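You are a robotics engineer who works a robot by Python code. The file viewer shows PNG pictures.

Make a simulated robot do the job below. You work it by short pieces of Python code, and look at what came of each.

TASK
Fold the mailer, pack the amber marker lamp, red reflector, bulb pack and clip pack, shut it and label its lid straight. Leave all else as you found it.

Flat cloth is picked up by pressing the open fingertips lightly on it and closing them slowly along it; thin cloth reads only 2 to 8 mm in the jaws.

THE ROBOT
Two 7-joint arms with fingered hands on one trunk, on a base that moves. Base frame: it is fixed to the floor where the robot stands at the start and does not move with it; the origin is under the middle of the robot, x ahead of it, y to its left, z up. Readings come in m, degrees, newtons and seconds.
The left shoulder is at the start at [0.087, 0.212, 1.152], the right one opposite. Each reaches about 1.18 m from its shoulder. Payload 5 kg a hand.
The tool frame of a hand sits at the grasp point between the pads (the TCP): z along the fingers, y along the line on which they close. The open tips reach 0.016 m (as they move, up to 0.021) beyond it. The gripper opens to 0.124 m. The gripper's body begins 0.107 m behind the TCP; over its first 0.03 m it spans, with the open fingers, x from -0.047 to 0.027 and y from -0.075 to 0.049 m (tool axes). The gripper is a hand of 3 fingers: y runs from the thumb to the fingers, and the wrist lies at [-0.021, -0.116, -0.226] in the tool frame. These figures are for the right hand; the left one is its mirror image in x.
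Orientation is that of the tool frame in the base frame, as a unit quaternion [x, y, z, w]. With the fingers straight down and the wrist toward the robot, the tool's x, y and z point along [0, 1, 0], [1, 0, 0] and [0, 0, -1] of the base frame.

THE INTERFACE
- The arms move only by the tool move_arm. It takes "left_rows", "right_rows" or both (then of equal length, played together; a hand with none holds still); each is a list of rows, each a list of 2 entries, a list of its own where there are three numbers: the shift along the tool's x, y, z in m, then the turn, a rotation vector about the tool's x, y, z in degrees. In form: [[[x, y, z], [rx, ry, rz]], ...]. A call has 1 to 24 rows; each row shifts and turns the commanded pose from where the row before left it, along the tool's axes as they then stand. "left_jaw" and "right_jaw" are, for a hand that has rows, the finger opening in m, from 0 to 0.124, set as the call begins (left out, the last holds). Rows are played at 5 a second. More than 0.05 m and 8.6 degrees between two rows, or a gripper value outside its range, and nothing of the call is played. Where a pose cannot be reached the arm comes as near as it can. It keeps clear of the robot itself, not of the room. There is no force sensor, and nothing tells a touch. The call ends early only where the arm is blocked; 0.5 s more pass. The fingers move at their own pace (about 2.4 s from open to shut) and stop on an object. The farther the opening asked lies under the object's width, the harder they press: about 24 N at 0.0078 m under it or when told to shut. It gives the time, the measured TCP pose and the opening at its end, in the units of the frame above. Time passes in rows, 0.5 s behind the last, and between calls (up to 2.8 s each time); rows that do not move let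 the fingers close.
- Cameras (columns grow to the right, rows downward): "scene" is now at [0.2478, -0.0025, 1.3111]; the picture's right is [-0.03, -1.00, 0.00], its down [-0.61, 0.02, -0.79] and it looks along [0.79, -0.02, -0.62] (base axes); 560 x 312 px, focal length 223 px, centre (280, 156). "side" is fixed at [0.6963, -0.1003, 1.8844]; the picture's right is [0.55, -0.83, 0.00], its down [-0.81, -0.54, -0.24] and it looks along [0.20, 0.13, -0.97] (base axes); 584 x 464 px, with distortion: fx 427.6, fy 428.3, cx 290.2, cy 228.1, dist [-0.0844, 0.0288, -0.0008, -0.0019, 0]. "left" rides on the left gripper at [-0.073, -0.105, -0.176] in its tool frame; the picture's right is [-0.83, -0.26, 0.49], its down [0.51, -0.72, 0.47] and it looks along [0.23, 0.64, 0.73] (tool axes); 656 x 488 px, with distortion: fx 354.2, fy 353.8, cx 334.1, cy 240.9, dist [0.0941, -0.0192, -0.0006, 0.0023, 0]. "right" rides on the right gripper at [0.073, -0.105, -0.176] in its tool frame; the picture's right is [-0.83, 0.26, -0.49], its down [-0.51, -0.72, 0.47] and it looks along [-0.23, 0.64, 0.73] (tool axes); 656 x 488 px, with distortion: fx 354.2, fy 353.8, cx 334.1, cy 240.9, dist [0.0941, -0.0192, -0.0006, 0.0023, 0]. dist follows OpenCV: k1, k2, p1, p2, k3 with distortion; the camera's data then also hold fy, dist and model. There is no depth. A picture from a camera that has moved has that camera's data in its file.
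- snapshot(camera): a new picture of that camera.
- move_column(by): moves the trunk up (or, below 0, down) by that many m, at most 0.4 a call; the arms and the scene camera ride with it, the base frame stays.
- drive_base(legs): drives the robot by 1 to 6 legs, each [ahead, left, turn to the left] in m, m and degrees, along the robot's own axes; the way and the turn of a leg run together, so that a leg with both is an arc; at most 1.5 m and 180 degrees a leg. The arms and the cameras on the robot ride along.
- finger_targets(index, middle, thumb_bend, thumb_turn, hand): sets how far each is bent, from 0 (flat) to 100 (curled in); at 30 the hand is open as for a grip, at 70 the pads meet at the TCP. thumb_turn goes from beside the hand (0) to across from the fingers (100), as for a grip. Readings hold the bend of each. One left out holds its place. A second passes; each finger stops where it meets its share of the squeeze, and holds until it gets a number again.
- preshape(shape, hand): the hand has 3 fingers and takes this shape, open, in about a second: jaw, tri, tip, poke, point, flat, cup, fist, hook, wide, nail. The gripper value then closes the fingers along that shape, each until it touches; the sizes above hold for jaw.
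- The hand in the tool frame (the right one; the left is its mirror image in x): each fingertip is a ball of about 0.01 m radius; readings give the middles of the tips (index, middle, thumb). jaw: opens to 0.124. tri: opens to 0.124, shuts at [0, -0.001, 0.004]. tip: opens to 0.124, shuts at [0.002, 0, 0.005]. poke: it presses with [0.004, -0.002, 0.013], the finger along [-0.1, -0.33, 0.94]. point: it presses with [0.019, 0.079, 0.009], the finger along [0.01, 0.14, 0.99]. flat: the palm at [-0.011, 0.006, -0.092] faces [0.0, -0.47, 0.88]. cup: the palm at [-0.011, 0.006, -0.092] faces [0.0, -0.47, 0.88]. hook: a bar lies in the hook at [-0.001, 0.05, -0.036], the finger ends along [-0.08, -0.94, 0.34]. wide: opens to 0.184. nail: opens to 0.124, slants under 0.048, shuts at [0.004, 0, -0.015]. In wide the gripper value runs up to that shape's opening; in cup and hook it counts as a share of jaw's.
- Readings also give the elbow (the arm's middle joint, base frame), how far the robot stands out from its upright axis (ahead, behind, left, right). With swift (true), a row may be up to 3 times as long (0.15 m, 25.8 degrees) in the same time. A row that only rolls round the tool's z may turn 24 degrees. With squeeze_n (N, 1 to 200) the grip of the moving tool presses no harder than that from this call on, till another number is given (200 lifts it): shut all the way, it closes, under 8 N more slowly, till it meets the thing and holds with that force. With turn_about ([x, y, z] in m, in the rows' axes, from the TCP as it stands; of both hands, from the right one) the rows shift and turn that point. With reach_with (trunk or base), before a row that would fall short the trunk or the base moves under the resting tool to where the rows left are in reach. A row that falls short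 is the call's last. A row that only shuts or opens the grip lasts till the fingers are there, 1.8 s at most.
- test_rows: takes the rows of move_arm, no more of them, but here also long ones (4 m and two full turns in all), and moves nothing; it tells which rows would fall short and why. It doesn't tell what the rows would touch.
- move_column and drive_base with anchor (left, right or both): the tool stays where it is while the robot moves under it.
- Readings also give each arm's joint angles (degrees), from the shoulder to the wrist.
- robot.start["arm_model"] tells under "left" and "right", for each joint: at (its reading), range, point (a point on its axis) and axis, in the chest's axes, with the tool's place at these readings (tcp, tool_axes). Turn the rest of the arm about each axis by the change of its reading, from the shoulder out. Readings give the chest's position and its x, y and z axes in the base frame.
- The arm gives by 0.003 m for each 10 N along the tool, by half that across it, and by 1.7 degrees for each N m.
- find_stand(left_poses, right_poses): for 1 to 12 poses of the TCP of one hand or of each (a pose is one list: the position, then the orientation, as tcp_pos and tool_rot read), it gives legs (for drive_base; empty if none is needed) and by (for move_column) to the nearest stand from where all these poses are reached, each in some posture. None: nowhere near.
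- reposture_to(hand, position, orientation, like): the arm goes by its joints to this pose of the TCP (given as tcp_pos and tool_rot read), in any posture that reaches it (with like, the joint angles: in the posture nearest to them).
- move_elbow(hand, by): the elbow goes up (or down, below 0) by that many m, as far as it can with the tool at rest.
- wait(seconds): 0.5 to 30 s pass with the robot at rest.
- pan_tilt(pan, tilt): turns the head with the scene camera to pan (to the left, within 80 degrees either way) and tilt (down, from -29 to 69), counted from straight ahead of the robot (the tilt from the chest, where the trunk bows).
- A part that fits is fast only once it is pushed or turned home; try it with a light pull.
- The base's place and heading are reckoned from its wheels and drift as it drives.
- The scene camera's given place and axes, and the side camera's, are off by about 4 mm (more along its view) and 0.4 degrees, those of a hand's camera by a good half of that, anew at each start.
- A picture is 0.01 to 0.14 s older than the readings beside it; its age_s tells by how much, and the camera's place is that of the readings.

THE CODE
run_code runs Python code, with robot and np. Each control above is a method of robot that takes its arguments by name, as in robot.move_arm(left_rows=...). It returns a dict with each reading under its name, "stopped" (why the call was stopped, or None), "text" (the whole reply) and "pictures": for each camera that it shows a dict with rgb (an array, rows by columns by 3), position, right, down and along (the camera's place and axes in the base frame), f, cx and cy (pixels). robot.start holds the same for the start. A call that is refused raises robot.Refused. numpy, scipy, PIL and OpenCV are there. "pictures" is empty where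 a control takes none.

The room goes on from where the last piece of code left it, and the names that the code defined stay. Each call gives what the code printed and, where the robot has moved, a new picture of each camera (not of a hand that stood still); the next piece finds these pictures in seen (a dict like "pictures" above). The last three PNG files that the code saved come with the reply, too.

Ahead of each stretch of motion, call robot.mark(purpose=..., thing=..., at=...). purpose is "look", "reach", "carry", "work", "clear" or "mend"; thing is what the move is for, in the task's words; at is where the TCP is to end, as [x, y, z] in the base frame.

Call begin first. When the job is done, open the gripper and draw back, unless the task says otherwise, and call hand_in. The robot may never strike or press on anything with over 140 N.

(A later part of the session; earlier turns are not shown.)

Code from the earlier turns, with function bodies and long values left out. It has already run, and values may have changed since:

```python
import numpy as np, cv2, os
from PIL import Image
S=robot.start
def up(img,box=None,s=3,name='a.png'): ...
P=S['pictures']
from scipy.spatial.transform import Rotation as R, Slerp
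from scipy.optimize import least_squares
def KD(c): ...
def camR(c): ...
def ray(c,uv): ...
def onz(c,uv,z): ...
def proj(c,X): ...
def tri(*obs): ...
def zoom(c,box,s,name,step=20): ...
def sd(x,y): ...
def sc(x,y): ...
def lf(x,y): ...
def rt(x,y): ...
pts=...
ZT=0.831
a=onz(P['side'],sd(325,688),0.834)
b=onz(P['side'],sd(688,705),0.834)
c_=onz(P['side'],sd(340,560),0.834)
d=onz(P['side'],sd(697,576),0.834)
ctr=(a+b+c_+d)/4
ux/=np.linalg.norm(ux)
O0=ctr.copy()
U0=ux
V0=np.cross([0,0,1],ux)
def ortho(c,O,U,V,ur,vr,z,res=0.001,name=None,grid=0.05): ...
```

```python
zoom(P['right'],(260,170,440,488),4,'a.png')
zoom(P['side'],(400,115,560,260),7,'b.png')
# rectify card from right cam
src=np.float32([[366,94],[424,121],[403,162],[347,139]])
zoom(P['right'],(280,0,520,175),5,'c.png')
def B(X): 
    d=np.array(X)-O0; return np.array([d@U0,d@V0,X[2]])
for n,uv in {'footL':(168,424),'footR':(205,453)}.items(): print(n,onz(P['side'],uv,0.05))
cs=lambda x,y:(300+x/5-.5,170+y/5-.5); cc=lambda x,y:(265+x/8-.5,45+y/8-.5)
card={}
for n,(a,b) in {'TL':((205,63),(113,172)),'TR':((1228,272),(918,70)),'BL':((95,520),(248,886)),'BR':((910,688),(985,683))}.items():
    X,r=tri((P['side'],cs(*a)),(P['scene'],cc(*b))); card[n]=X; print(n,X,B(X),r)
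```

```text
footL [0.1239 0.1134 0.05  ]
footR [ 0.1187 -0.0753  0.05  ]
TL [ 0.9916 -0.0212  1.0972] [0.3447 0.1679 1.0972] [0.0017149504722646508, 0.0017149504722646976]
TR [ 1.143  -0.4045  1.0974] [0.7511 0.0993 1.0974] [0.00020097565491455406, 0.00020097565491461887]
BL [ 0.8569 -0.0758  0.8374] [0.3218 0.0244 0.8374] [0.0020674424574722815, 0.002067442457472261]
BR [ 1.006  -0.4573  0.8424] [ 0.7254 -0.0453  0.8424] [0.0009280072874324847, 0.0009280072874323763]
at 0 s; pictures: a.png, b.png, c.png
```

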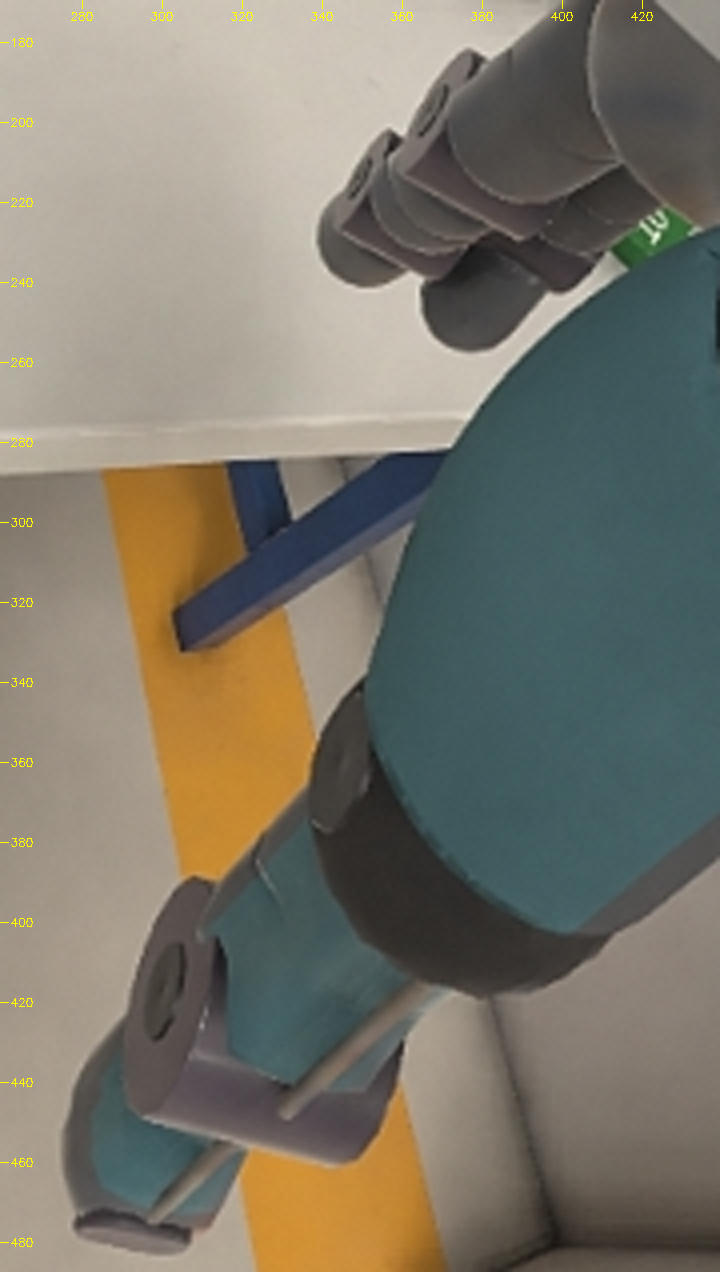

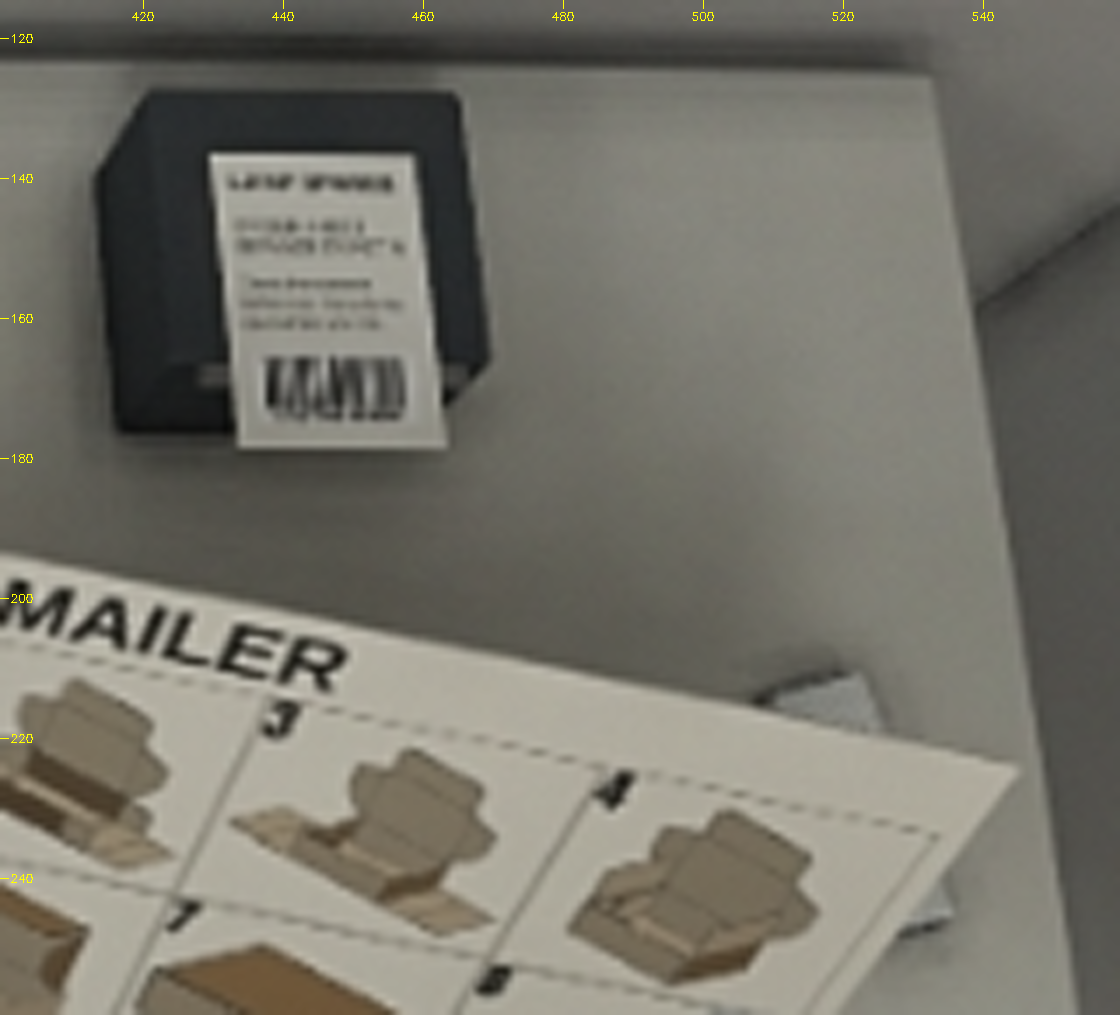

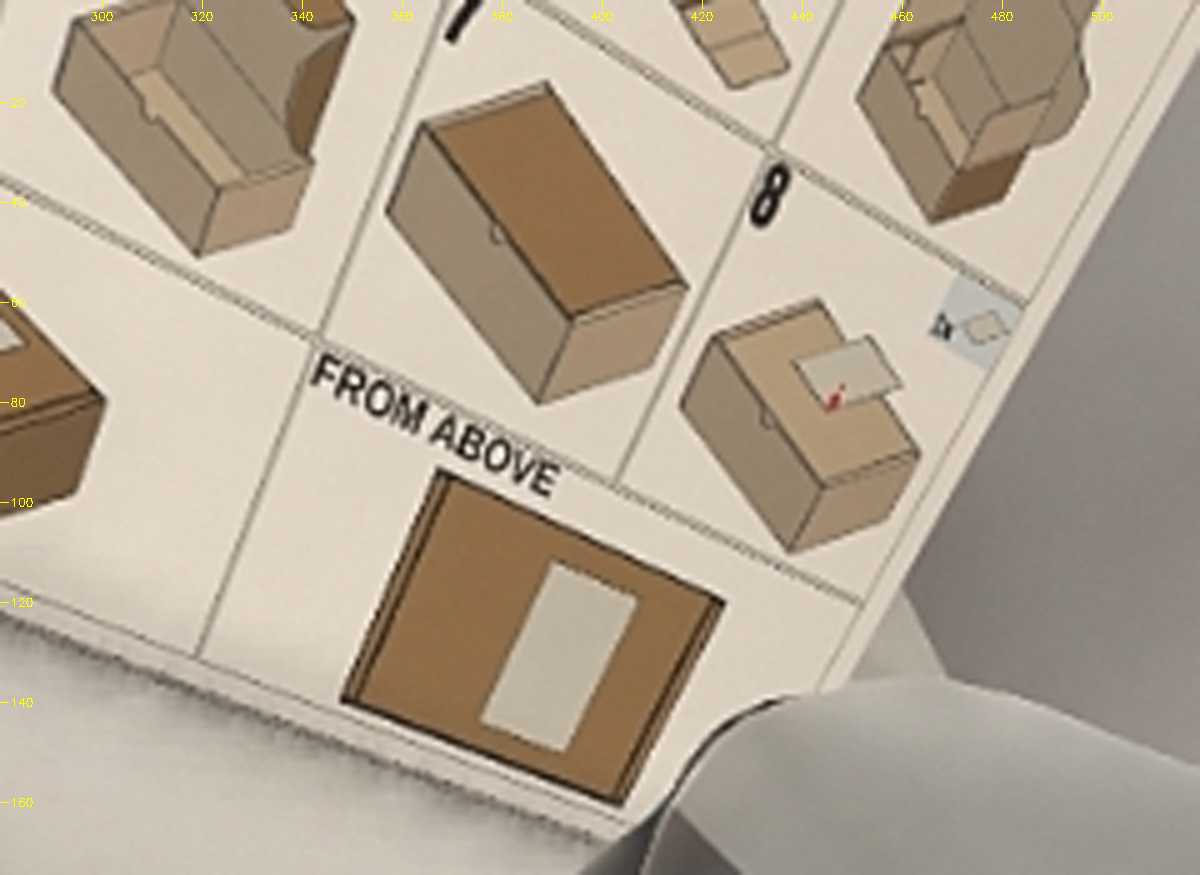

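```python
H=cv2.getPerspectiveTransform(np.float32([[438,467],[727,602],[622,804],[341,701]]),np.float32([[-121,77],[121,77],[121,-77],[-121,-77]]))
print('label on card',cv2.perspectiveTransform(np.float32([[[552,560],[638,597],[566,753],[479,723]]]),H))
AM=S['arm_model']
def fk(h,q):
    m=AM[h]; Rm=np.eye(3); t=np.zeros(3); pts=[]; axs=[]
    for i in range(7):
        p=np.array(m['point'][i]); a=np.array(m['axis'][i]); a=a/np.linalg.norm(a)
        pts.append(Rm@p+t); axs.append(Rm@a)
        Ri=R.from_rotvec(a*np.radians(q[i]-m['at'][i])).as_matrix()
        t=Rm@(p-Ri@p)+t; Rm=Rm@Ri
    return Rm@np.array(m['tcp'])+t, Rm@np.array(m['tool_axes']).T, np.array(pts), np.array(axs)
def chest(st): return np.array(st['chest position']),np.array(st['chest axes']).T
def ik(h,p,Rt,q0,wq=0.0005):
    rg=np.array(AM[h]['range'])
    def f(q):
        x,Rx,_,_=fk(h,q)
        return np.r_[(x-p)*10,R.from_matrix(Rx@Rt.T).as_rotvec()*2,wq*(q-q0)*np.pi/180*20]
    s=least_squares(f,np.clip(q0,rg[:,0]+2.1,rg[:,1]-2.1),bounds=(rg[:,0]+2,rg[:,1]-2))
    x,Rx,pts,_=fk(h,s.x)
    return s.x,np.linalg.norm(x-p),np.degrees(R.from_matrix(Rx@Rt.T).magnitude()),pts
cp,cR=chest(S)
for h in ('left','right'):
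    x,Rx,pts,_=fk(h,S[h+'_joint angles']); print(cp+cR@x, cp+cR@pts[3],cp+cR@pts[5])
print('cart',tri((P['side'],(43.5,163)),(P['scene'],(49,171))))
zoom(P['scene'],(0,140,110,312),5,'a.png'); zoom(P['side'],(0,110,110,400),3,'b.png')
# IK scan in robot-aligned frame: x ahead(v), y left(-u)
def Ryaw(h,yaw,pitch=0):
    s=1 if h=='right' else -1
    R0=np.array([[0,1,0],[1,0,0],[0,0,-1.]]).T
    return R.from_euler('z',s*yaw,degrees=True).as_matrix()@R0@R.from_euler('x',pitch,degrees=True).as_matrix()
for D in (0.6,0.68,0.76):
  for (u,v,w,yaw,pit) in [(0.05,-0.12,0.01,0,0),(0.05,0.0,0.01,45,0),(0.25,-0.03,0.01,90,0),(0.1,0,0.03,90,0),(0.16,0.2,0.01,90,0),(0.16,0.25,0.01,135,0),(0.1,0.08,0.25,90,0)]:
    p=np.array([D+v,-u,ZT+w]); 
    q,e,er,pts=ik('right',cR.T@(p-cp),cR.T@Ryaw('right',yaw,pit),np.array([30,80,0,110,50,-40,60.]))
    print(D,(u,v,w,yaw),q.round(0),round(e,3),round(er,1),(cp+cR@pts[3]).round(2))
```

```text
label on card [[[-19.7022  55.344 ]
  [ 53.3025  56.3974]
  [ 56.9075 -56.9284]
  [-18.2164 -58.7714]]]
[0.7485 0.3886 1.0091] [0.3516 0.5353 0.9163] [0.633  0.41   1.2347]
[ 0.607  -0.3259  0.9671] [ 0.1992 -0.6045  1.4043] [ 0.4912 -0.3472  1.1926]
cart (array([0.7055, 0.6155, 0.9197]), [0.016472734316835665, 0.016472734316835658])
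0.6 (0.05, -0.12, 0.01, 0) [  92.   37.  -73.  142.   39. -113.   87.] 0.022 6.9 [ 0.44 -0.47  0.95]
0.6 (0.05, 0.0, 0.01, 45) [ 73.  40. -44. 130.  51. -83.  20.] 0.0 0.0 [ 0.35 -0.5   0.88]
0.6 (0.25, -0.03, 0.01, 90) [ 59.  55. -21. 118.  94. -88. -47.] 0.0 0.0 [ 0.25 -0.6   0.91]
0.6 (0.1, 0, 0.03, 90) [ 73.  40. -35. 118.  85. -89. -32.] 0.0 0.0 [ 0.36 -0.51  0.88]
0.6 (0.16, 0.2, 0.01, 90) [ 84.  30. -33.  82.  81. -95. -56.] 0.0 0.0 [ 0.44 -0.43  0.91]
0.6 (0.16, 0.25, 0.01, 135) [ 102.   20.  -50.   50.   90. -113. -104.] 0.0 0.0 [ 0.53 -0.35  1.01]
0.6 (0.1, 0.08, 0.25, 90) [  97.   30.  -30.  102.   93. -105.  -26.] 0.0 0.0 [ 0.48 -0.44  0.99]
0.68 (0.05, -0.12, 0.01, 0) [  70.   31.  -49.  139.   22. -113.   62.] 0.0 0.0 [ 0.36 -0.44  0.83]
0.68 (0.05, 0.0, 0.01, 45) [ 77.  37. -44. 118.  54. -81.  13.] 0.0 0.0 [ 0.38 -0.48  0.88]
0.68 (0.25, -0.03, 0.01, 90) [ 68.  47. -25. 106.  91. -93. -51.] 0.0 0.0 [ 0.31 -0.55  0.9 ]
0.68 (0.1, 0, 0.03, 90) [ 78.  35. -35. 105.  84. -91. -39.] 0.0 0.0 [ 0.4  -0.47  0.89]
0.68 (0.16, 0.2, 0.01, 90) [ 91.  22. -32.  63.  76. -96. -65.] 0.0 0.0 [ 0.49 -0.37  0.94]
0.68 (0.16, 0.25, 0.01, 135) [ 114.    2.  -21.    9.   49. -112. -129.] 0.008 2.9 [ 0.57 -0.22  1.11]
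0.68 (0.1, 0.08, 0.25, 90) [ 100.   25.  -31.   88.   88. -107.  -35.] 0.0 0.0 [ 0.51 -0.4   1.01]
0.76 (0.05, -0.12, 0.01, 0) [  74.   30.  -47.  128.   24. -107.   58.] 0.0 0.0 [ 0.39 -0.43  0.84]
0.76 (0.05, 0.0, 0.01, 45) [ 81.  32. -44. 105.  55. -79.   6.] 0.0 0.0 [ 0.42 -0.45  0.89]
0.76 (0.25, -0.03, 0.01, 90) [ 76.  40. -27.  93.  87. -96. -56.] 0.0 0.0 [ 0.37 -0.51  0.9 ]
0.76 (0.1, 0, 0.03, 90) [ 84.  29. -35.  91.  81. -93. -46.] 0.0 0.0 [ 0.44 -0.43  0.9 ]
0.76 (0.16, 0.2, 0.01, 90) [103.  12. -26.  34.  66. -96. -80.] 0.0 0.0 [ 0.54 -0.29  1.02]
0.76 (0.16, 0.25, 0.01, 135) [ 115.    3.  -25.    9.   51. -101. -131.] 0.039 14.1 [ 0.57 -0.22  1.12]
0.76 (0.1, 0.08, 0.25, 90) [ 105.   19.  -31.   71.   82. -107.  -46.] 0.0 0.0 [ 0.53 -0.35  1.04]
at 0 s; pictures: a.png, b.png
```

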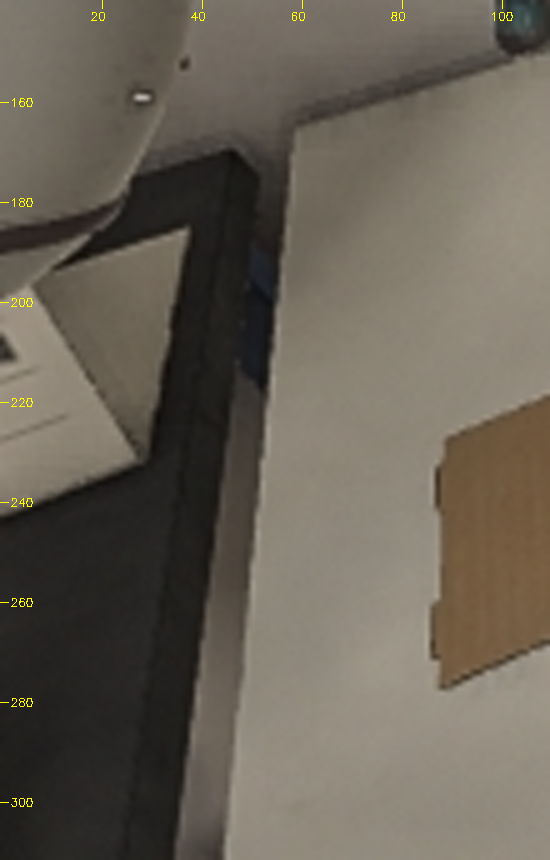

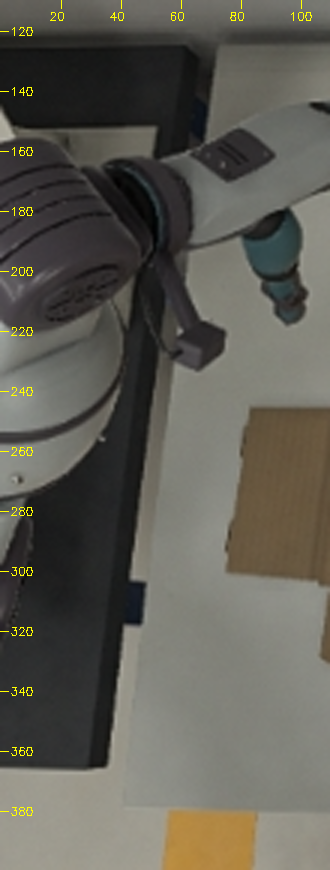

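```python
for uv in [(29,232),(0,243),(37,185),(46,170)]:
    print(uv,B(onz(P['scene'],uv,0.83)))
print(tri((P['side'],(52,152)),(P['scene'],(37,185))), tri((P['side'],(54,125)),(P['scene'],(46,170))))
def ikel(h,p,Rt,q0,elz,cp,cR):
    rg=np.array(AM[h]['range'])
    def f(q):
        x,Rx,pts,_=fk(h,q)
        return np.r_[(x-p)*30,R.from_matrix(Rx@Rt.T).as_rotvec()*6,0.5*((cp+cR@pts[3])[2]-elz)]
    s=least_squares(f,np.clip(q0,rg[:,0]+2.1,rg[:,1]-2.1),bounds=(rg[:,0]+2,rg[:,1]-2))
    x,Rx,pts,_=fk(h,s.x)
    return s.x,np.linalg.norm(x-p),np.degrees(R.from_matrix(Rx@Rt.T).magnitude()),pts
for D in (0.62,0.68):
  for (u,v,w,yaw,pit) in [(0.05,-0.15,0.01,0,0),(0.05,-0.15,0.01,0,-20),(0.05,0.0,0.01,45,0),(0.25,-0.03,0.01,90,0),(0.1,0,0.03,90,0),(0.16,0.2,0.01,90,0),(0.16,0.2,0.01,135,0),(0.1,0.08,0.25,90,0),(0.2,0.1,0.01,0,0)]:
    p=np.array([D+v,-u,ZT+w]); 
    q,e,er,pts=ikel('right',cR.T@(p-cp),cR.T@Ryaw('right',yaw,pit),np.array([30,100,0,110,60,-40,40.]),1.25,cp,cR)
    print(D,(u,v,w,yaw,pit),q.round(0),round(e,3),round(er,1),(cp+cR@pts[3]).round(2))
```

```text
(29, 232) [-0.3995  0.1375  0.83  ]
(0, 243) [-0.4506  0.1358  0.83  ]
(37, 185) [-0.4118  0.3353  0.83  ]
(46, 170) [-0.3994  0.408   0.83  ]
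(array([0.7345, 0.6981, 0.8389]), [0.001054968834384755, 0.0010549688343845403]) (array([0.8019, 0.737 , 0.8397]), [0.008047976891369359, 0.008047976891369575])
0.62 (0.05, -0.15, 0.01, 0, 0) [ 139.   31. -119.  142.   56.  -83.  116.] 0.026 8.2 [ 0.5  -0.43  1.25]
0.62 (0.05, -0.15, 0.01, 0, -20) [  44.    9.  -51.  142.  -40. -113.   32.] 0.051 14.3 [ 0.2  -0.26  0.69]
0.62 (0.05, 0.0, 0.01, 45, 0) [-38. 135.  55. 127.  57. -38.  53.] 0.0 0.0 [ 0.43 -0.53  1.25]
0.62 (0.25, -0.03, 0.01, 90, 0) [-26. 117.  41. 116. 131. -43. -67.] 0.0 0.0 [ 0.31 -0.63  1.25]
0.62 (0.1, 0, 0.03, 90, 0) [-37. 131.  56. 115. 124. -38. -48.] 0.0 0.0 [ 0.41 -0.56  1.25]
0.62 (0.16, 0.2, 0.01, 90, 0) [-40. 145.  49.  78. 154. -50. -81.] 0.0 0.0 [ 0.48 -0.46  1.25]
0.62 (0.16, 0.2, 0.01, 135, 0) [-63. 145.  90.  68. -57.  88.  77.] 0.014 5.2 [ 0.5  -0.46  1.11]
0.62 (0.1, 0.08, 0.25, 90, 0) [-40. 133.  86.  99. 126. -67. -41.] 0.0 0.0 [ 0.42 -0.54  1.25]
0.62 (0.2, 0.1, 0.01, 0, 0) [-35. 129.  52. 120.  50. -55.  85.] 0.0 0.0 [ 0.4  -0.57  1.25]
0.68 (0.05, -0.15, 0.01, 0, 0) [-19. 145.  15. 142. 162.  42. -18.] 0.038 29.9 [ 0.42 -0.48  1.37]
0.68 (0.05, -0.15, 0.01, 0, -20) [ 139.   23. -129.  142.   31.  -95.  131.] 0.031 6.6 [ 0.53 -0.37  1.25]
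0.68 (0.05, 0.0, 0.01, 45, 0) [-39. 137.  56. 118.  65. -34.  45.] 0.0 0.0 [ 0.45 -0.51  1.25]
0.68 (0.25, -0.03, 0.01, 90, 0) [-31. 122.  45. 106. 137. -46. -72.] 0.0 0.0 [ 0.35 -0.6   1.25]
0.68 (0.1, 0, 0.03, 90, 0) [-38. 135.  56. 105. 131. -41. -55.] 0.0 0.0 [ 0.43 -0.53  1.25]
0.68 (0.16, 0.2, 0.01, 90, 0) [-62. 145.  87.  64. 124. -67. -70.] 0.001 0.2 [ 0.5  -0.46  1.12]
0.68 (0.16, 0.2, 0.01, 135, 0) [-62. 145.  90.  65. -58.  83.  73.] 0.035 12.6 [ 0.5  -0.46  1.11]
0.68 (0.1, 0.08, 0.25, 90, 0) [-42. 138.  86.  88. 128. -70. -47.] 0.0 0.0 [ 0.45 -0.51  1.25]
0.68 (0.2, 0.1, 0.01, 0, 0) [-37. 133.  53. 111.  55. -51.  80.] 0.0 0.0 [ 0.42 -0.54  1.25]
at 0 s; pictures: none, as the robot has not moved
```

```python
tgt=O0-0.66*V0; th=np.arctan2(V0[1],V0[0])
robot.mark(purpose='reach',thing='mailer blank',at=[float(O0[0]),float(O0[1]),1.0])
r=robot.move_column(by=0.18); print(r['text'])
```

```text
time_s: 2.8
left_tcp_pos: [0.75, 0.3897, 1.1885]
left_tool_rot: [0.707, 0.707, 0.0, 0.0]
left_width: 0.1236
left_shape: jaw
left_bend: [30.0, 30.0, 30.0, 97.0]
left_fingertips: [[-0.0095, 0.0703, 0.0042], [0.0159, 0.0711, 0.0047], [-0.0003, -0.0718, 0.0019]]
left_joint angles: [62.5, 43.0, -14.6, 102.3, 44.6, -98.9, 19.2]
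left_elbow: [0.3201, 0.5308, 1.1229]
right_tcp_pos: [0.6074, -0.3244, 1.1474]
right_tool_rot: [0.707, 0.708, -0.002, 0.0]
right_width: 0.1235
right_shape: jaw
right_bend: [30.0, 30.0, 30.0, 97.0]
right_fingertips: [[0.0086, 0.0714, 0.0045], [-0.0157, 0.0717, 0.0047], [-0.0003, -0.0716, 0.0019]]
right_joint angles: [-11.8, 123.2, 17.5, 126.9, 67.1, -42.2, 71.2]
right_elbow: [0.1888, -0.6058, 1.5662]
trunk travel left (down, up): [-0.525, 0.039]
robot x, y, heading: [0.0005, 0.0034, 0.1]
stands out: [0.845, 0.26, 0.624, 0.703]
chest position: [0.0171, -0.0012, 1.3456]
chest axes: [[0.9641, 0.0, -0.2655], [0.0, 1.0, 0.0], [0.2655, 0.0, 0.9641]]
head pan, tilt: [-1.6, 38.0]
at 3 s; pictures: scene, right, left, side
```

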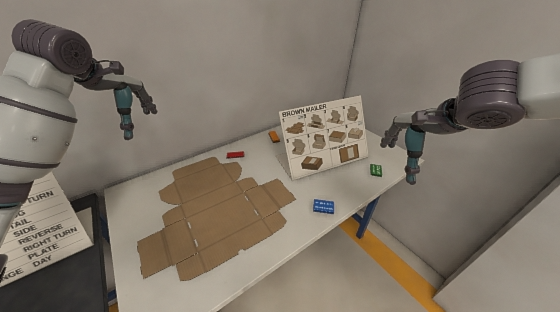

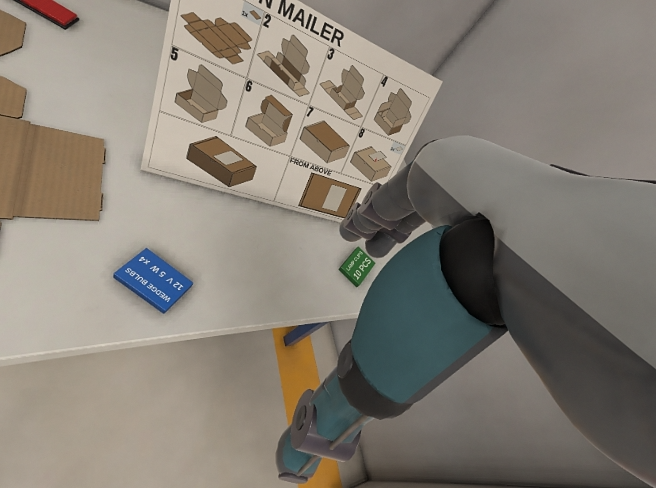

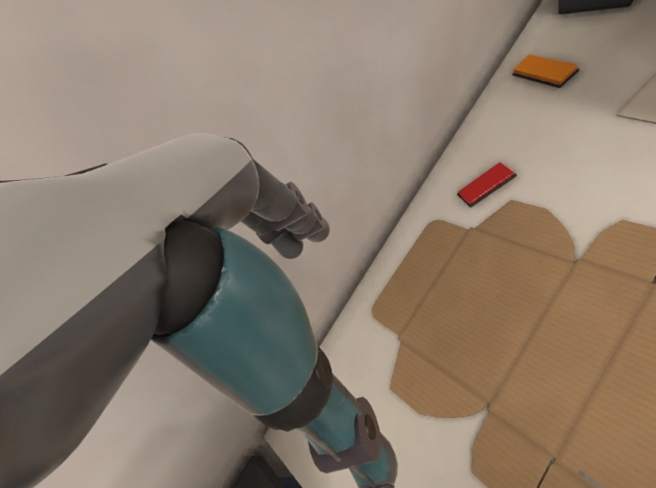

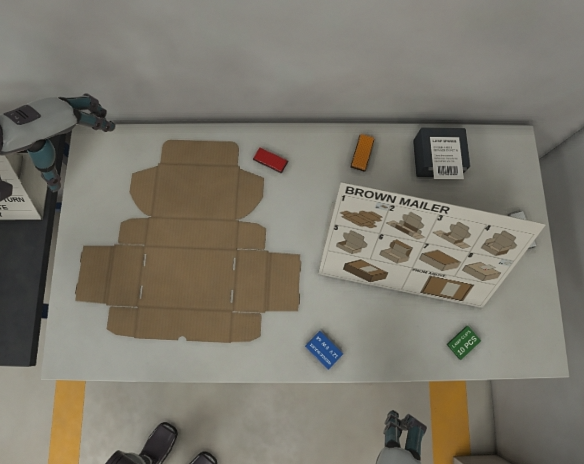

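```python
P1=dict(seen)
tgt=O0-0.62*V0; th=np.arctan2(V0[1],V0[0])-np.radians(0.1)
Vm=np.array([[np.sin(th),-(1-np.cos(th))],[1-np.cos(th),np.sin(th)]])/th
al=np.linalg.solve(Vm,tgt[:2]-np.array([0.0005,0.0034])); print(tgt,al,np.degrees(th))
r=robot.drive_base(legs=[[float(al[0]),float(al[1]),float(np.degrees(th))]]); print(r['text']); ST=r
```

```text
[ 0.139  -0.1336  0.834 ] [ 0.0979 -0.1712] 31.039677569289967
time_s: 5.3
left_tcp_pos: [0.5755, 0.5821, 1.189]
left_tool_rot: [0.491, 0.871, 0.001, 0.0]
left_width: 0.1236
left_shape: jaw
left_bend: [30.0, 30.0, 30.0, 97.0]
left_fingertips: [[-0.0095, 0.0703, 0.0042], [0.0159, 0.0711, 0.0047], [-0.0003, -0.0718, 0.0019]]
left_joint angles: [62.5, 43.1, -14.6, 102.3, 44.7, -98.9, 19.2]
left_elbow: [0.1384, 0.4822, 1.1249]
right_tcp_pos: [0.8268, -0.1025, 1.1471]
right_tool_rot: [0.49, 0.872, 0.0, 0.0]
right_width: 0.1235
right_shape: jaw
right_bend: [30.0, 30.0, 30.0, 97.0]
right_fingertips: [[0.0086, 0.0714, 0.0045], [-0.0157, 0.0717, 0.0047], [-0.0003, -0.0716, 0.0019]]
right_joint angles: [-11.8, 123.2, 17.5, 126.9, 67.3, -42.2, 71.1]
right_elbow: [0.6129, -0.5597, 1.5666]
trunk travel left (down, up): [-0.525, 0.039]
robot x, y, heading: [0.1391, -0.1388, 31.4]
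stands out: [0.844, 0.26, 0.624, 0.704]
chest position: [0.1529, -0.1304, 1.3466]
chest axes: [[0.8247, 0.4998, -0.2647], [-0.5181, 0.8553, 0.0005], [0.2266, 0.1367, 0.9643]]
head pan, tilt: [-1.6, 38.0]
at 5 s; pictures: scene, right, left, side
```

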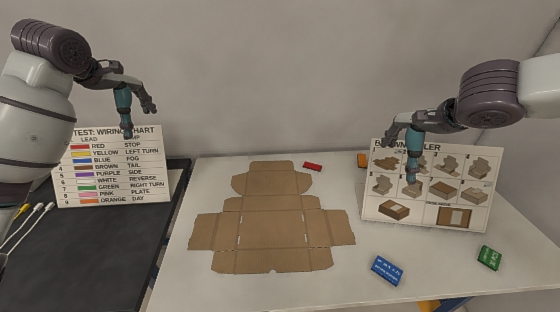

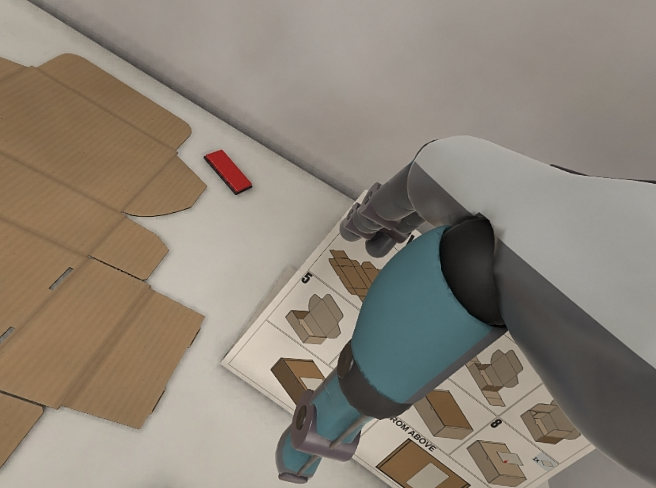

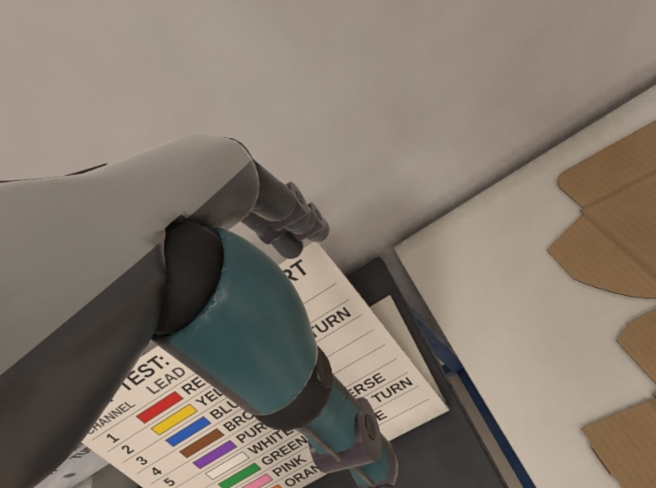

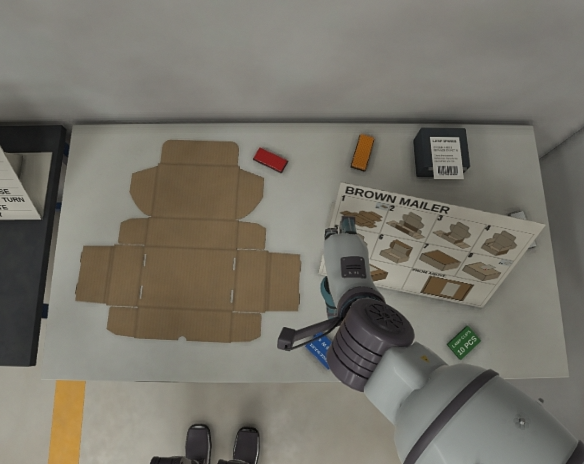

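```python
P2=dict(seen)
def Tm(Rm=None,t=(0,0,0)):
    T=np.eye(4); T[:3,3]=t
    if Rm is not None: T[:3,:3]=Rm
    return T
def Rz(a): return R.from_euler('z',a,degrees=True).as_matrix()
def Rx(a): return R.from_euler('x',a,degrees=True).as_matrix()
def Ry(a): return R.from_euler('y',a,degrees=True).as_matrix()
def child(Tp,org,dirdeg,ang):
    # panel frame: x along hinge, y away from hinge, z inner face normal ; mm
    return Tp@Tm(Rz(dirdeg)@Rx(ang),(org[0],org[1],0))
def rect(hw,l): return [(-hw,0),(hw,0),(hw,l),(-hw,l)]
def model(A):
    g=lambda k:A.get(k,0.); M={}; I=np.eye(4)
    M['base']=(I,[(-119.5,-76),(119.5,-76),(119.5,76),(-119.5,76)])
    Tf=child(I,(0,-76),180,g('F')); M['F']=(Tf,rect(116,74))
    Tb=child(I,(0,76),0,g('B')); M['B']=(Tb,rect(116,75.5))
    Tl=child(Tb,(0,75.5),0,g('L')); M['L']=(Tl,rect(109,147))
    Tt=child(Tl,(0,147),0,g('T')); M['T']=(Tt,[(-104,0),(104,0),(104,52),(99,65),(86,70),(-86,70),(-99,65),(-104,52)])
    ear=[(3,0),(4,72),(57,72),(69,48),(73,0)]; dust=[(4,0),(9,22),(30,46),(65,66),(117,66),(140,0)]
    for s,n in ((1,'R'),(-1,'L')):
        M['eB'+n]=(child(Tb,(s*116,0),-90*s,g('eB'+n)),[(-s*a,b) for a,b in ear])
        M['eF'+n]=(child(Tf,(-s*116,0),90*s,g('eF'+n)),[(s*a,b) for a,b in ear])
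        M['d'+n]=(child(Tl,(s*109,0),-90*s,g('d'+n)),[(-s*a,b) for a,b in dust])
        To=child(I,(s*119.5,0),-90*s,g('o'+n)); M['o'+n]=(To,rect(76,75.5))
        Ts=child(To,(0,75.5),0,g('s'+n)); M['s'+n]=(Ts,rect(73,8))
        Ti=child(Ts,(0,8),0,g('i'+n)); M['i'+n]=(Ti,[(-72,0),(72,0),(69,73),(53,73),(53,76.5),(27,76.5),(27,73),(-27,73),(-27,76.5),(-53,76.5),(-53,73),(-69,73)])
        for j,vv in enumerate((-1,1)): M['slot%s%d'%(n,j)]=(I,[(s*111,vv*25),(s*115,vv*25),(s*115,vv*56),(s*111,vv*56)])
    return M
def pp(M,k,x,y,z=0): return (M[k][0]@np.array([x,y,z,1.]))[:3]
class Fr:
    def __init__(s,O,yaw): s.O=np.array(O,float); s.yaw=yaw; s.R=Rz(yaw)
    def w(s,p): return s.O+(np.array(p,float)/1000)@s.R.T
    def b(s,X): return ((np.array(X,float)-s.O)@s.R)*1000
BX=Fr([O0[0],O0[1],0.834],np.degrees(np.arctan2(U0[1],U0[0])))
def overlay(c,A,F=None,name=None,box=None,s=2,keys=None,col=(0,255,0),extra=None):
    F=F or BX; img=c['rgb']; h,w=img.shape[:2]
    box=box or (0,0,w,h); im=zoom(c,box,s,'tmp_.jpg',step=20 if s>2 else 50)
    def topx(X):
        return ((proj(c,X)-np.array(box[:2])+.5)*s)
    for k,(T,poly) in model(A).items():
        if keys and k not in keys: continue
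        pts=np.array([(T@np.array([x,y,0,1.]))[:3] for x,y in poly+[poly[0]]])
        d=np.concatenate([np.linspace(pts[i],pts[i+1],8) for i in range(len(pts)-1)])
        X=F.w(d); Xc=(X-c['position'])@camR(c); ok=(Xc[:,2]>0.03)&(np.hypot(Xc[:,0],Xc[:,1])<1.6*Xc[:,2]); q=topx(X)
        for i in range(len(q)-1):
            if ok[i] and ok[i+1]: cv2.line(im,tuple(np.int32(q[i]*16)),tuple(np.int32(q[i+1]*16)),col,1,cv2.LINE_AA,4)
    if extra is not None:
        for q in topx(extra): cv2.circle(im,tuple(np.int32(q)),3,(255,0,0),-1)
    if name: Image.fromarray(im).save(name)
    return im
overlay(P2['right'],{},name='a.png',box=(0,30,280,488),s=3)
overlay(P2['scene'],{},name='b.png',box=(175,150,370,285),s=6)
overlay(P2['left'],{},name='c.png',box=(500,100,656,488),s=3);
```

```text
at 5 s; pictures: a.png, b.png, c.png
```

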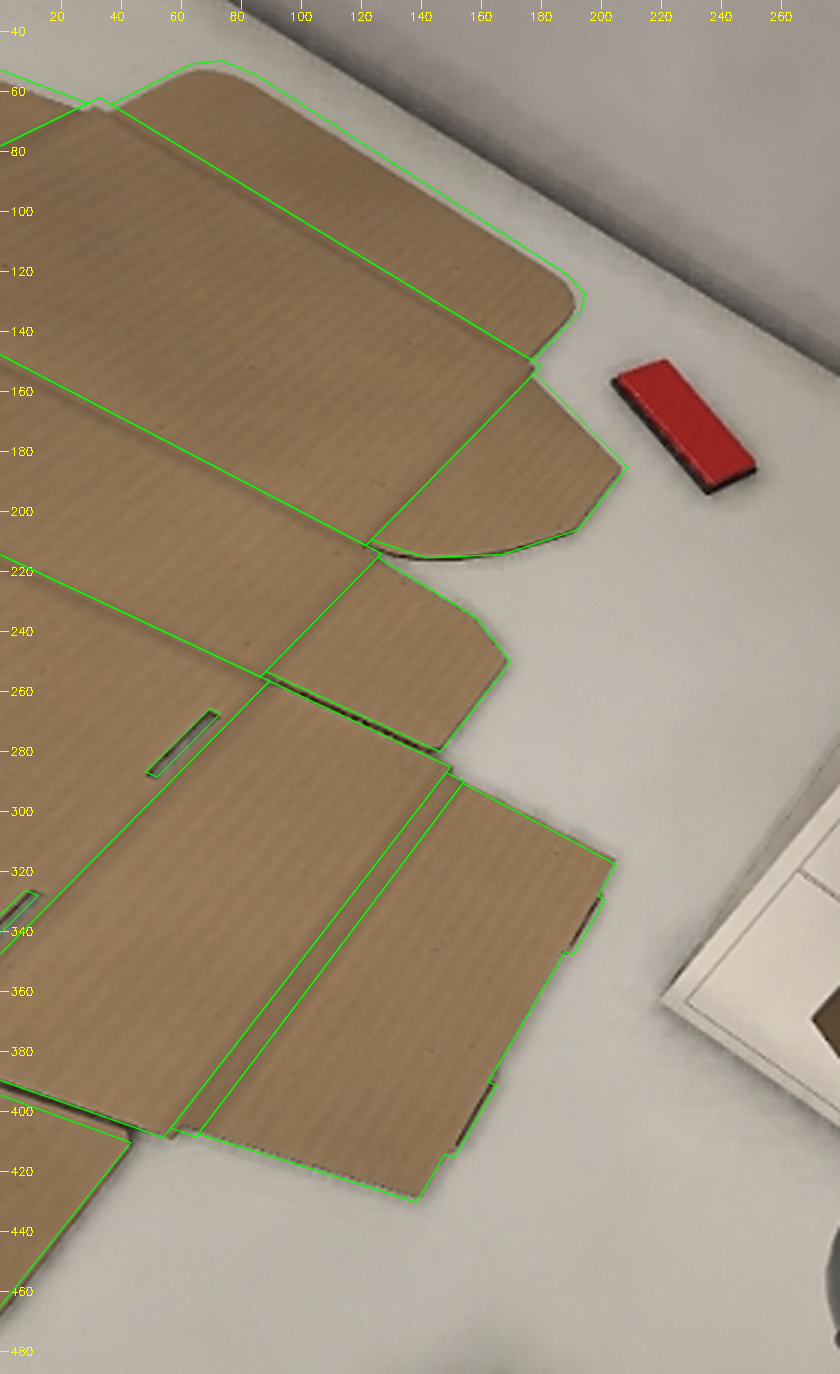

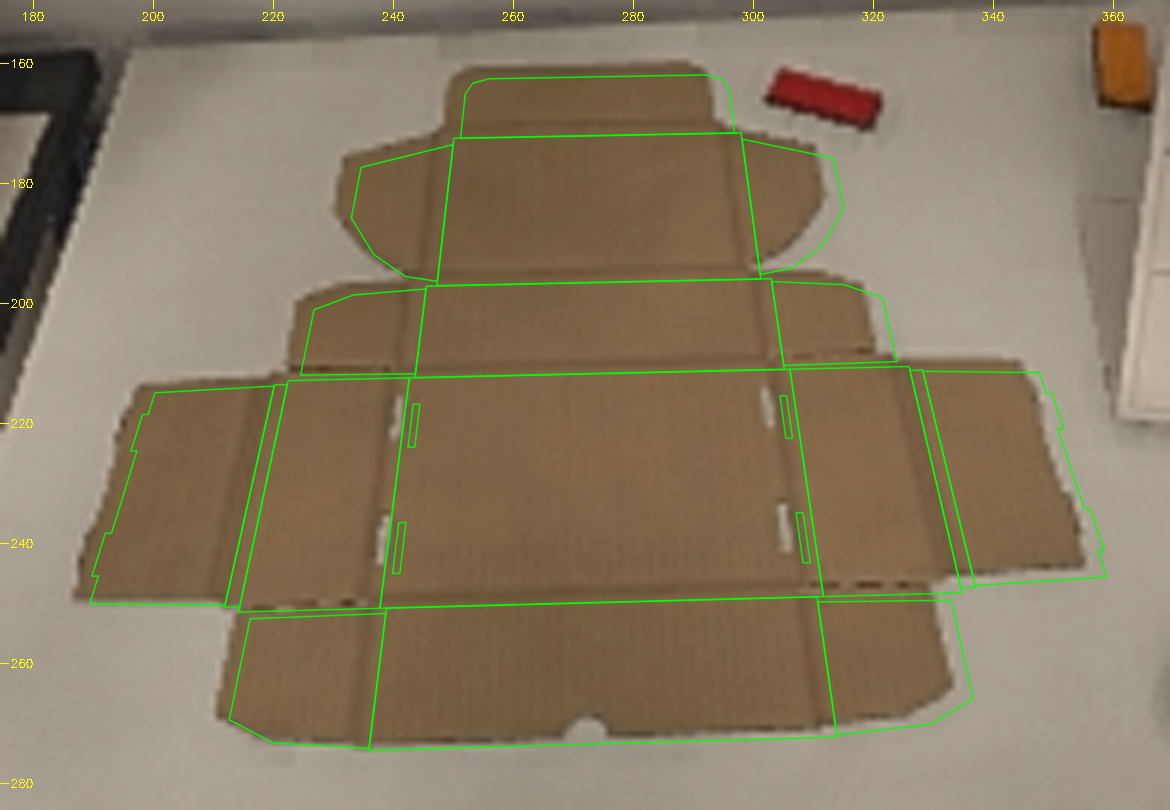

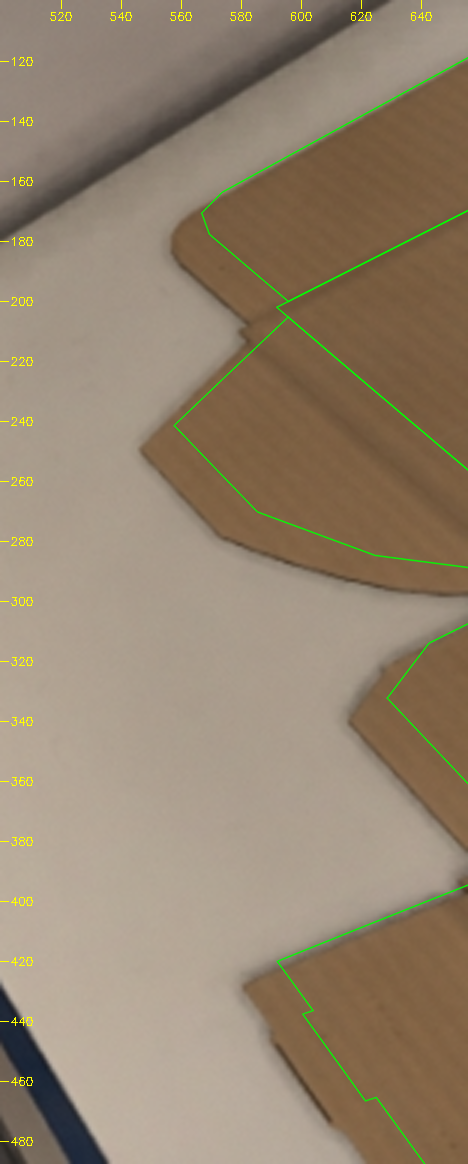

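```python
from scipy.ndimage import map_coordinates, gaussian_filter
CAL={k:np.zeros(6) for k in ('left','right','scene','side')}
def corr(c,d):
    c=dict(c); Rc=camR(c); Rn=Rc@R.from_rotvec(np.radians(d[3:])).as_matrix()
    c['position']=np.array(c['position'])+Rc@(d[:3]/1000); c['right'],c['down'],c['along']=Rn.T; return c
# outline segments (right half), each with own free normal offset ; outward normal is to the right of travel direction
half=[((15,-150),(112,-150)),((120,-148.8),(160,-145.3)),((188,-128),(188,-84)),((208,-71.8),(272,-69.2)),((276,-20),(276,20)),((272,69.2),(208,71.8)),((188,84),(188,128)),((175,220),(175,264)),((171,270),(114,290)),((104,305),(104,348)),((82,368.5),(0,368.5))]
segs=[]
for i,(a,b) in enumerate(half):
    a=np.array(a,float);b=np.array(b,float);t=(b-a)/np.linalg.norm(b-a);n=np.array([t[1],-t[0]])
    for s in (1,-1):
        for f in np.linspace(0,1,max(3,int(np.linalg.norm(b-a)/8))):
            segs.append((i,(a+(b-a)*f)*[s,1],n*[s,1]))
SI=np.array([s[0] for s in segs]);SP=np.array([s[1] for s in segs]);SN=np.array([s[2] for s in segs])
def edgeobs(c,F,off,rng):
    img=c['rgb'].astype(float); br=gaussian_filter(img[...,0]-img[...,2],0.6); h,w=br.shape
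    ts=np.arange(-rng,rng+.01,0.25); out=[]
    for j in range(len(SP)):
        pts=SP[j]+SN[j]*(off[SI[j]]+ts[:,None]); X=F.w(np.c_[pts,np.zeros(len(ts))])
        Xc=(X-c['position'])@camR(c)
        if Xc[:,2].min()<0.05 or (np.hypot(Xc[:,0],Xc[:,1])/Xc[:,2]).max()>1.4: continue
        q=proj(c,X)
        if q.min()<2 or q[:,0].max()>w-3 or q[:,1].max()>h-3: continue
        v=map_coordinates(br,[q[:,1],q[:,0]],order=1); hi=v[:4].mean(); lo=v[-4:].mean()
        if hi-lo<20 or hi<35: continue
        k=np.argmax(v<(hi+lo)/2); 
        if k==0: continue
        f=(v[k-1]-(hi+lo)/2)/(v[k-1]-v[k]); out.append((j,*(q[k-1]+f*(q[k]-q[k-1]))))
    return np.array(out)
def onzN(c,uv,z):
    K,D=KD(c); p=cv2.undistortPointsIter(np.array(uv,float).reshape(-1,1,2),K,D,None,None,(3,30,1e-8))[:,0]
    d=np.c_[p,np.ones(len(p))]@camR(c).T; o=np.array(c['position']); return o+d*((z-o[2])/d[:,2])[:,None]
views=[(P,k,0) for k in ('left','right','scene','side')]+[(P1,k,0) for k in ('left','right','scene')]+[(P2,k,1) for k in ('left','right','scene')]
names=['left','right','scene','side']
def unpack(x):
    F0=Fr([O0[0]+x[0]/1000,O0[1]+x[1]/1000,0.834+x[2]/1000],-58.86+x[3])
    F1=Fr([O0[0]+x[4]/1000,O0[1]+x[5]/1000,0.834+x[2]/1000],-58.86+x[6])
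    return [F0,F1],{n:x[7+6*i:13+6*i] for i,n in enumerate(names)},x[31:]
x=np.zeros(31+len(half)); x[2]=-4; x[4:6]=-9*U0[:2]
for it,rng in enumerate((20,12,8)):
    Fs,cal,off=unpack(x)
    obs=[edgeobs(corr(p[k],cal[k]),Fs[f],off,rng) for p,k,f in views]
    def res(x,det=False):
        Fs,cal,off=unpack(x); rr=[]
        for (p,k,f),o in zip(views,obs):
            if len(o)==0: rr.append(np.zeros(0)); continue
            j=o[:,0].astype(int); b=Fs[f].b(onzN(corr(p[k],cal[k]),o[:,1:],Fs[f].O[2]))[:,:2]
            rr.append((((b-SP[j])*SN[j]).sum(1)-off[SI[j]])/(2.0 if k in('left','right') else 4))
        if det: return rr
        pr=[cal[k]/np.array([2.3]*3+[.25]*3 if k in('left','right') else [4,4,6,.4,.4,.4]) for k in names]
        return np.concatenate(rr+pr+[off/2])
    x=least_squares(res,x,loss='soft_l1').x
Fs,cal,off=unpack(x); print(x[:7],cal,off)
for v,r_ in zip(views,res(x,True)): print(v[1:],len(r_),np.std(r_)*2 if len(r_) else 0)
```

```text
[-4.0107  1.6954 -8.8023  0.2277 -5.9285  4.1325  0.8239] {'left': array([-0.2372, -9.629 ,  0.6721, -1.1981,  0.5566, -0.0418]), 'right': array([-2.0028,  1.2291, -0.5834,  0.1666, -0.4303,  0.0994]), 'scene': array([ 0.6871, -0.2992, -4.0604, -0.7754,  0.1291, -0.2003]), 'side': array([-0.4061,  0.6514,  1.356 , -0.1357, -0.0655, -0.093 ])} [1.9478 1.6427 0.3804 1.1531 1.7919 0.6977 0.4501 1.0236 2.5168 0.0441 2.3473]
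('left', 0) 55 0.5371917437126411
('right', 0) 18 0.5344772378921774
('scene', 0) 114 0.1977403580593684
('side', 0) 147 0.13111131070792326
('left', 0) 58 0.6400032785605347
('right', 0) 33 0.6851278796452686
('scene', 0) 115 0.1588903143391264
('left', 1) 44 0.39697902189912504
('right', 1) 74 0.3508084897526676
('scene', 1) 113 0.23714373104780068
at 5 s; pictures: none, as the robot has not moved
```

```python
CAL=cal; BX=Fs[1]; FS0=Fs[0]
R0=np.array([[-1,0,0],[0,1,0],[0,0,-1.]]).T   # tool axes in box frame, neutral
def ori(h,yaw=0,pitch=0,roll=0):
    s=1 if h=='right' else -1
    return Rz(s*yaw)@R0@Rx(-pitch)@Ry(s*roll)
def pose(h,p,yaw=0,pitch=0,roll=0,pt=(0,0,0),F=None,Rb=None):
    F=F or BX; Rb=ori(h,yaw,pitch,roll) if Rb is None else Rb
    pt=np.array(pt,float)*([1,1,1] if h=='right' else [-1,1,1])
    return (F.w(np.array(p,float)-Rb@pt),F.R@Rb)
def meas(h,st=None):
    st=st or ST; return (np.array(st[h+'_tcp_pos']),R.from_quat(st[h+'_tool_rot']).as_matrix())
CMD={h:meas(h) for h in ('left','right')}
def interp(a,b,f):
    return (a[0]+(b[0]-a[0])*f, a[1]@R.from_rotvec(R.from_matrix(a[1].T@b[1]).as_rotvec()*f).as_matrix())
def cost(a,b,step,rot): return max(np.linalg.norm(b[0]-a[0])*1000/step,np.degrees(R.from_matrix(a[1].T@b[1]).magnitude())/rot)
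def path(start,wps,step=45,rot=8.0,n=None):
    ps=[start]+list(wps); c=np.array([cost(ps[i],ps[i+1],step,rot) for i in range(len(wps))])+1e-9
    cum=np.r_[0,np.cumsum(c)]; n=n or max(1,int(np.ceil(cum[-1]-1e-6))); out=[]
    for k in range(1,n+1):
        s=cum[-1]*k/n; i=min(np.searchsorted(cum,s-1e-12)-1,len(wps)-1); out.append(interp(ps[i],ps[i+1],(s-cum[i])/c[i]))
    return out
def torows(start,seq):
    rows=[];a=start
    for b in seq:
        rows.append([(a[1].T@(b[0]-a[0])).round(6).tolist(),np.degrees(R.from_matrix(a[1].T@b[1]).as_rotvec()).round(4).tolist()]); a=b
    return rows
def tips(h,st=None):
    st=st or ST; p,Rm=meas(h,st); return BX.b(p+np.array(st[h+'_fingertips'])@Rm.T)
def status(hs=('left','right')):
    for h in hs:
        p,Rm=meas(h); e=(p-CMD[h][0])@BX.R*1000; er=np.degrees(R.from_matrix(Rm@CMD[h][1].T).as_rotvec())@BX.R
        print(h,'tcp',BX.b(p).round(1),'err',e.round(1),er.round(1),'w',ST[h+'_width'],ST[h+'_shape'],ST[h+'_bend'],'elb',BX.b(ST[h+'_elbow']).round(0),'q',np.round(ST[h+'_joint angles']))
        print('   tips',tips(h).round(1).tolist())
KNOWN=('time_s','left_','right_','trunk','robot x','stands','chest','head')
def took(r):
    global ST
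    ST={**ST,**r}
    extra=[l for l in r['text'].split('\n') if not l.startswith(KNOWN)]
    if r['stopped'] or extra: print('!!',r['stopped'],extra)
    return r
def play(left=None,right=None,lj=None,rj=None,**kw):
    seq={'left':left,'right':right}; n=max(len(s) for s in seq.values() if s)
    for h in seq:
        if seq[h]: seq[h]=list(seq[h])+[seq[h][-1]]*(n-len(seq[h]))
    for i in range(0,n,24):
        a=dict(kw)
        for h,j in (('left',lj),('right',rj)):
            if seq[h]:
                a[h+'_rows']=torows(CMD[h],seq[h][i:i+24])
                if j is not None and i==0: a[h+'_jaw']=j
        r=took(robot.move_arm(**a))
        for h in seq:
            if seq[h]: CMD[h]=seq[h][i:i+24][-1]
        if r['stopped']:
            for h in seq:
                if seq[h]: CMD[h]=meas(h)
            raise RuntimeError('stopped: '+str(r['stopped']))
    return r
def plan(left=None,right=None,step=45,rot=8.0):
    w={'left':left,'right':right}; n=max(len(path(CMD[h],w[h],step,rot)) for h in w if w[h])
    return {h:path(CMD[h],w[h],step,rot,n) for h in w if w[h]}
def go(left=None,right=None,step=45,rot=8.0,**kw): return play(**plan(left,right,step,rot),**kw)
def test(left=None,right=None):
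    a={}
    for h,s in (('left',left),('right',right)):
        if s: a[h+'_rows']=torows(CMD[h],s)
    r=robot.test_rows(**a); print(r['text'] if 'text' in r else r)
def mark(purpose,thing,ps): robot.mark(purpose=purpose,thing=thing,at=[round(float(v),4) for v in (ps[0] if isinstance(ps,tuple) else ps)])
L1=[pose('left',(-200,20,200),50),pose('left',(-70,25,45),90)]
R1=[pose('right',(170,-110,220),0,10),pose('right',(60,-135,50),0,20)]
pl=plan(L1,R1); print(len(pl['left'])); test(**pl)
```

```text
12
right hand would fall short: row 6, 7, 12 (row 6: joint 4 at its end (1 is at the shoulder); short by 0.028 m and 1.0 degrees; another posture of the arm reaches the last pose; with reach_with the robot looks for a place from which the rows are in reach)
left fingertips at the last pose, as now bent (base frame): [[0.679, 0.199, 0.867], [0.7, 0.213, 0.866], [0.611, 0.325, 0.869]]
right fingertips at the last pose, as now bent (base frame): [[0.634, 0.113, 0.895], [0.648, 0.092, 0.895], [0.524, 0.034, 0.848]]
at 5 s; pictures: scene, side
```

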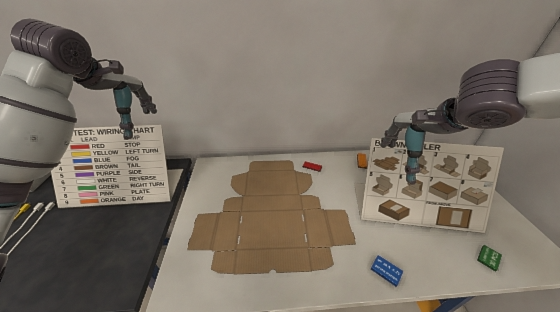

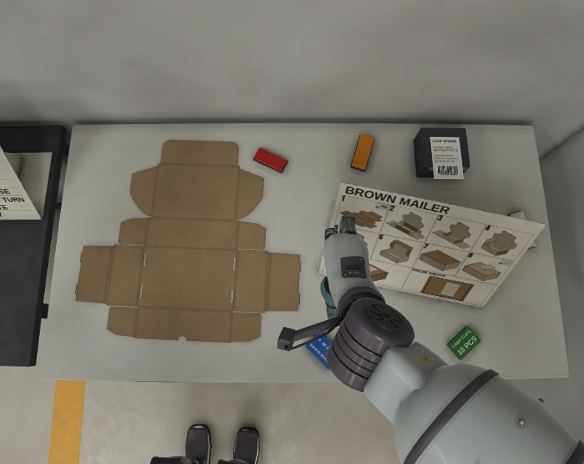

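```python
def sw(h,ps,st=None):
    cp,cR=chest(st or ST); s=1 if h=='left' else -1
    sh=cp+cR@np.array([0.02,s*0.2117,0]); wr=ps[0]+ps[1]@np.array([0.021*s,-0.116,-0.226]); return np.linalg.norm(sh-wr)
for q4 in (144,135,120,60,10):
    q=np.array(ST['right_joint angles'],float); q[3]=q4; pts=fk('right',q)[2]; print(q4,np.linalg.norm(pts[5]-pts[1]))
print([round(sw('right',p),3) for p in pl['right']])
for p in [pose('right',(60,-130,5),0,20),pose('right',(60,-130,5),25,20),pose('right',(60,-130,5),0,0),pose('right',(60,-60,85),0,20),pose('right',(0,370,5),0,0),pose('right',(0,70,300),0,0),pose('right',(120,-70,100),0,0)]:
    print(BX.b(p[0]),round(sw('right',p),3))
print(BX.b([0.1391,-0.1388,0]))
```

```text
144 0.3543221634967404
135 0.41979525746234875
120 0.5231736278308957
60 0.8328983980541076
10 0.9228299035132254
[np.float64(0.447), np.float64(0.42), np.float64(0.396), np.float64(0.374), np.float64(0.355), np.float64(0.34), np.float64(0.34), np.float64(0.347), np.float64(0.359), np.float64(0.375), np.float64(0.395), np.float64(0.418)]
[  60. -130.    5.] 0.453
[  60. -130.    5.] 0.454
[  60. -130.    5.] 0.464
[ 60. -60.  85.] 0.448
[ -0. 370.   5.] 0.909
[ -0.  70. 300.] 0.575
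[120. -70. 100.] 0.45
[   2.1896 -619.7065 -825.1977]
at 5 s; pictures: none, as the robot has not moved
```

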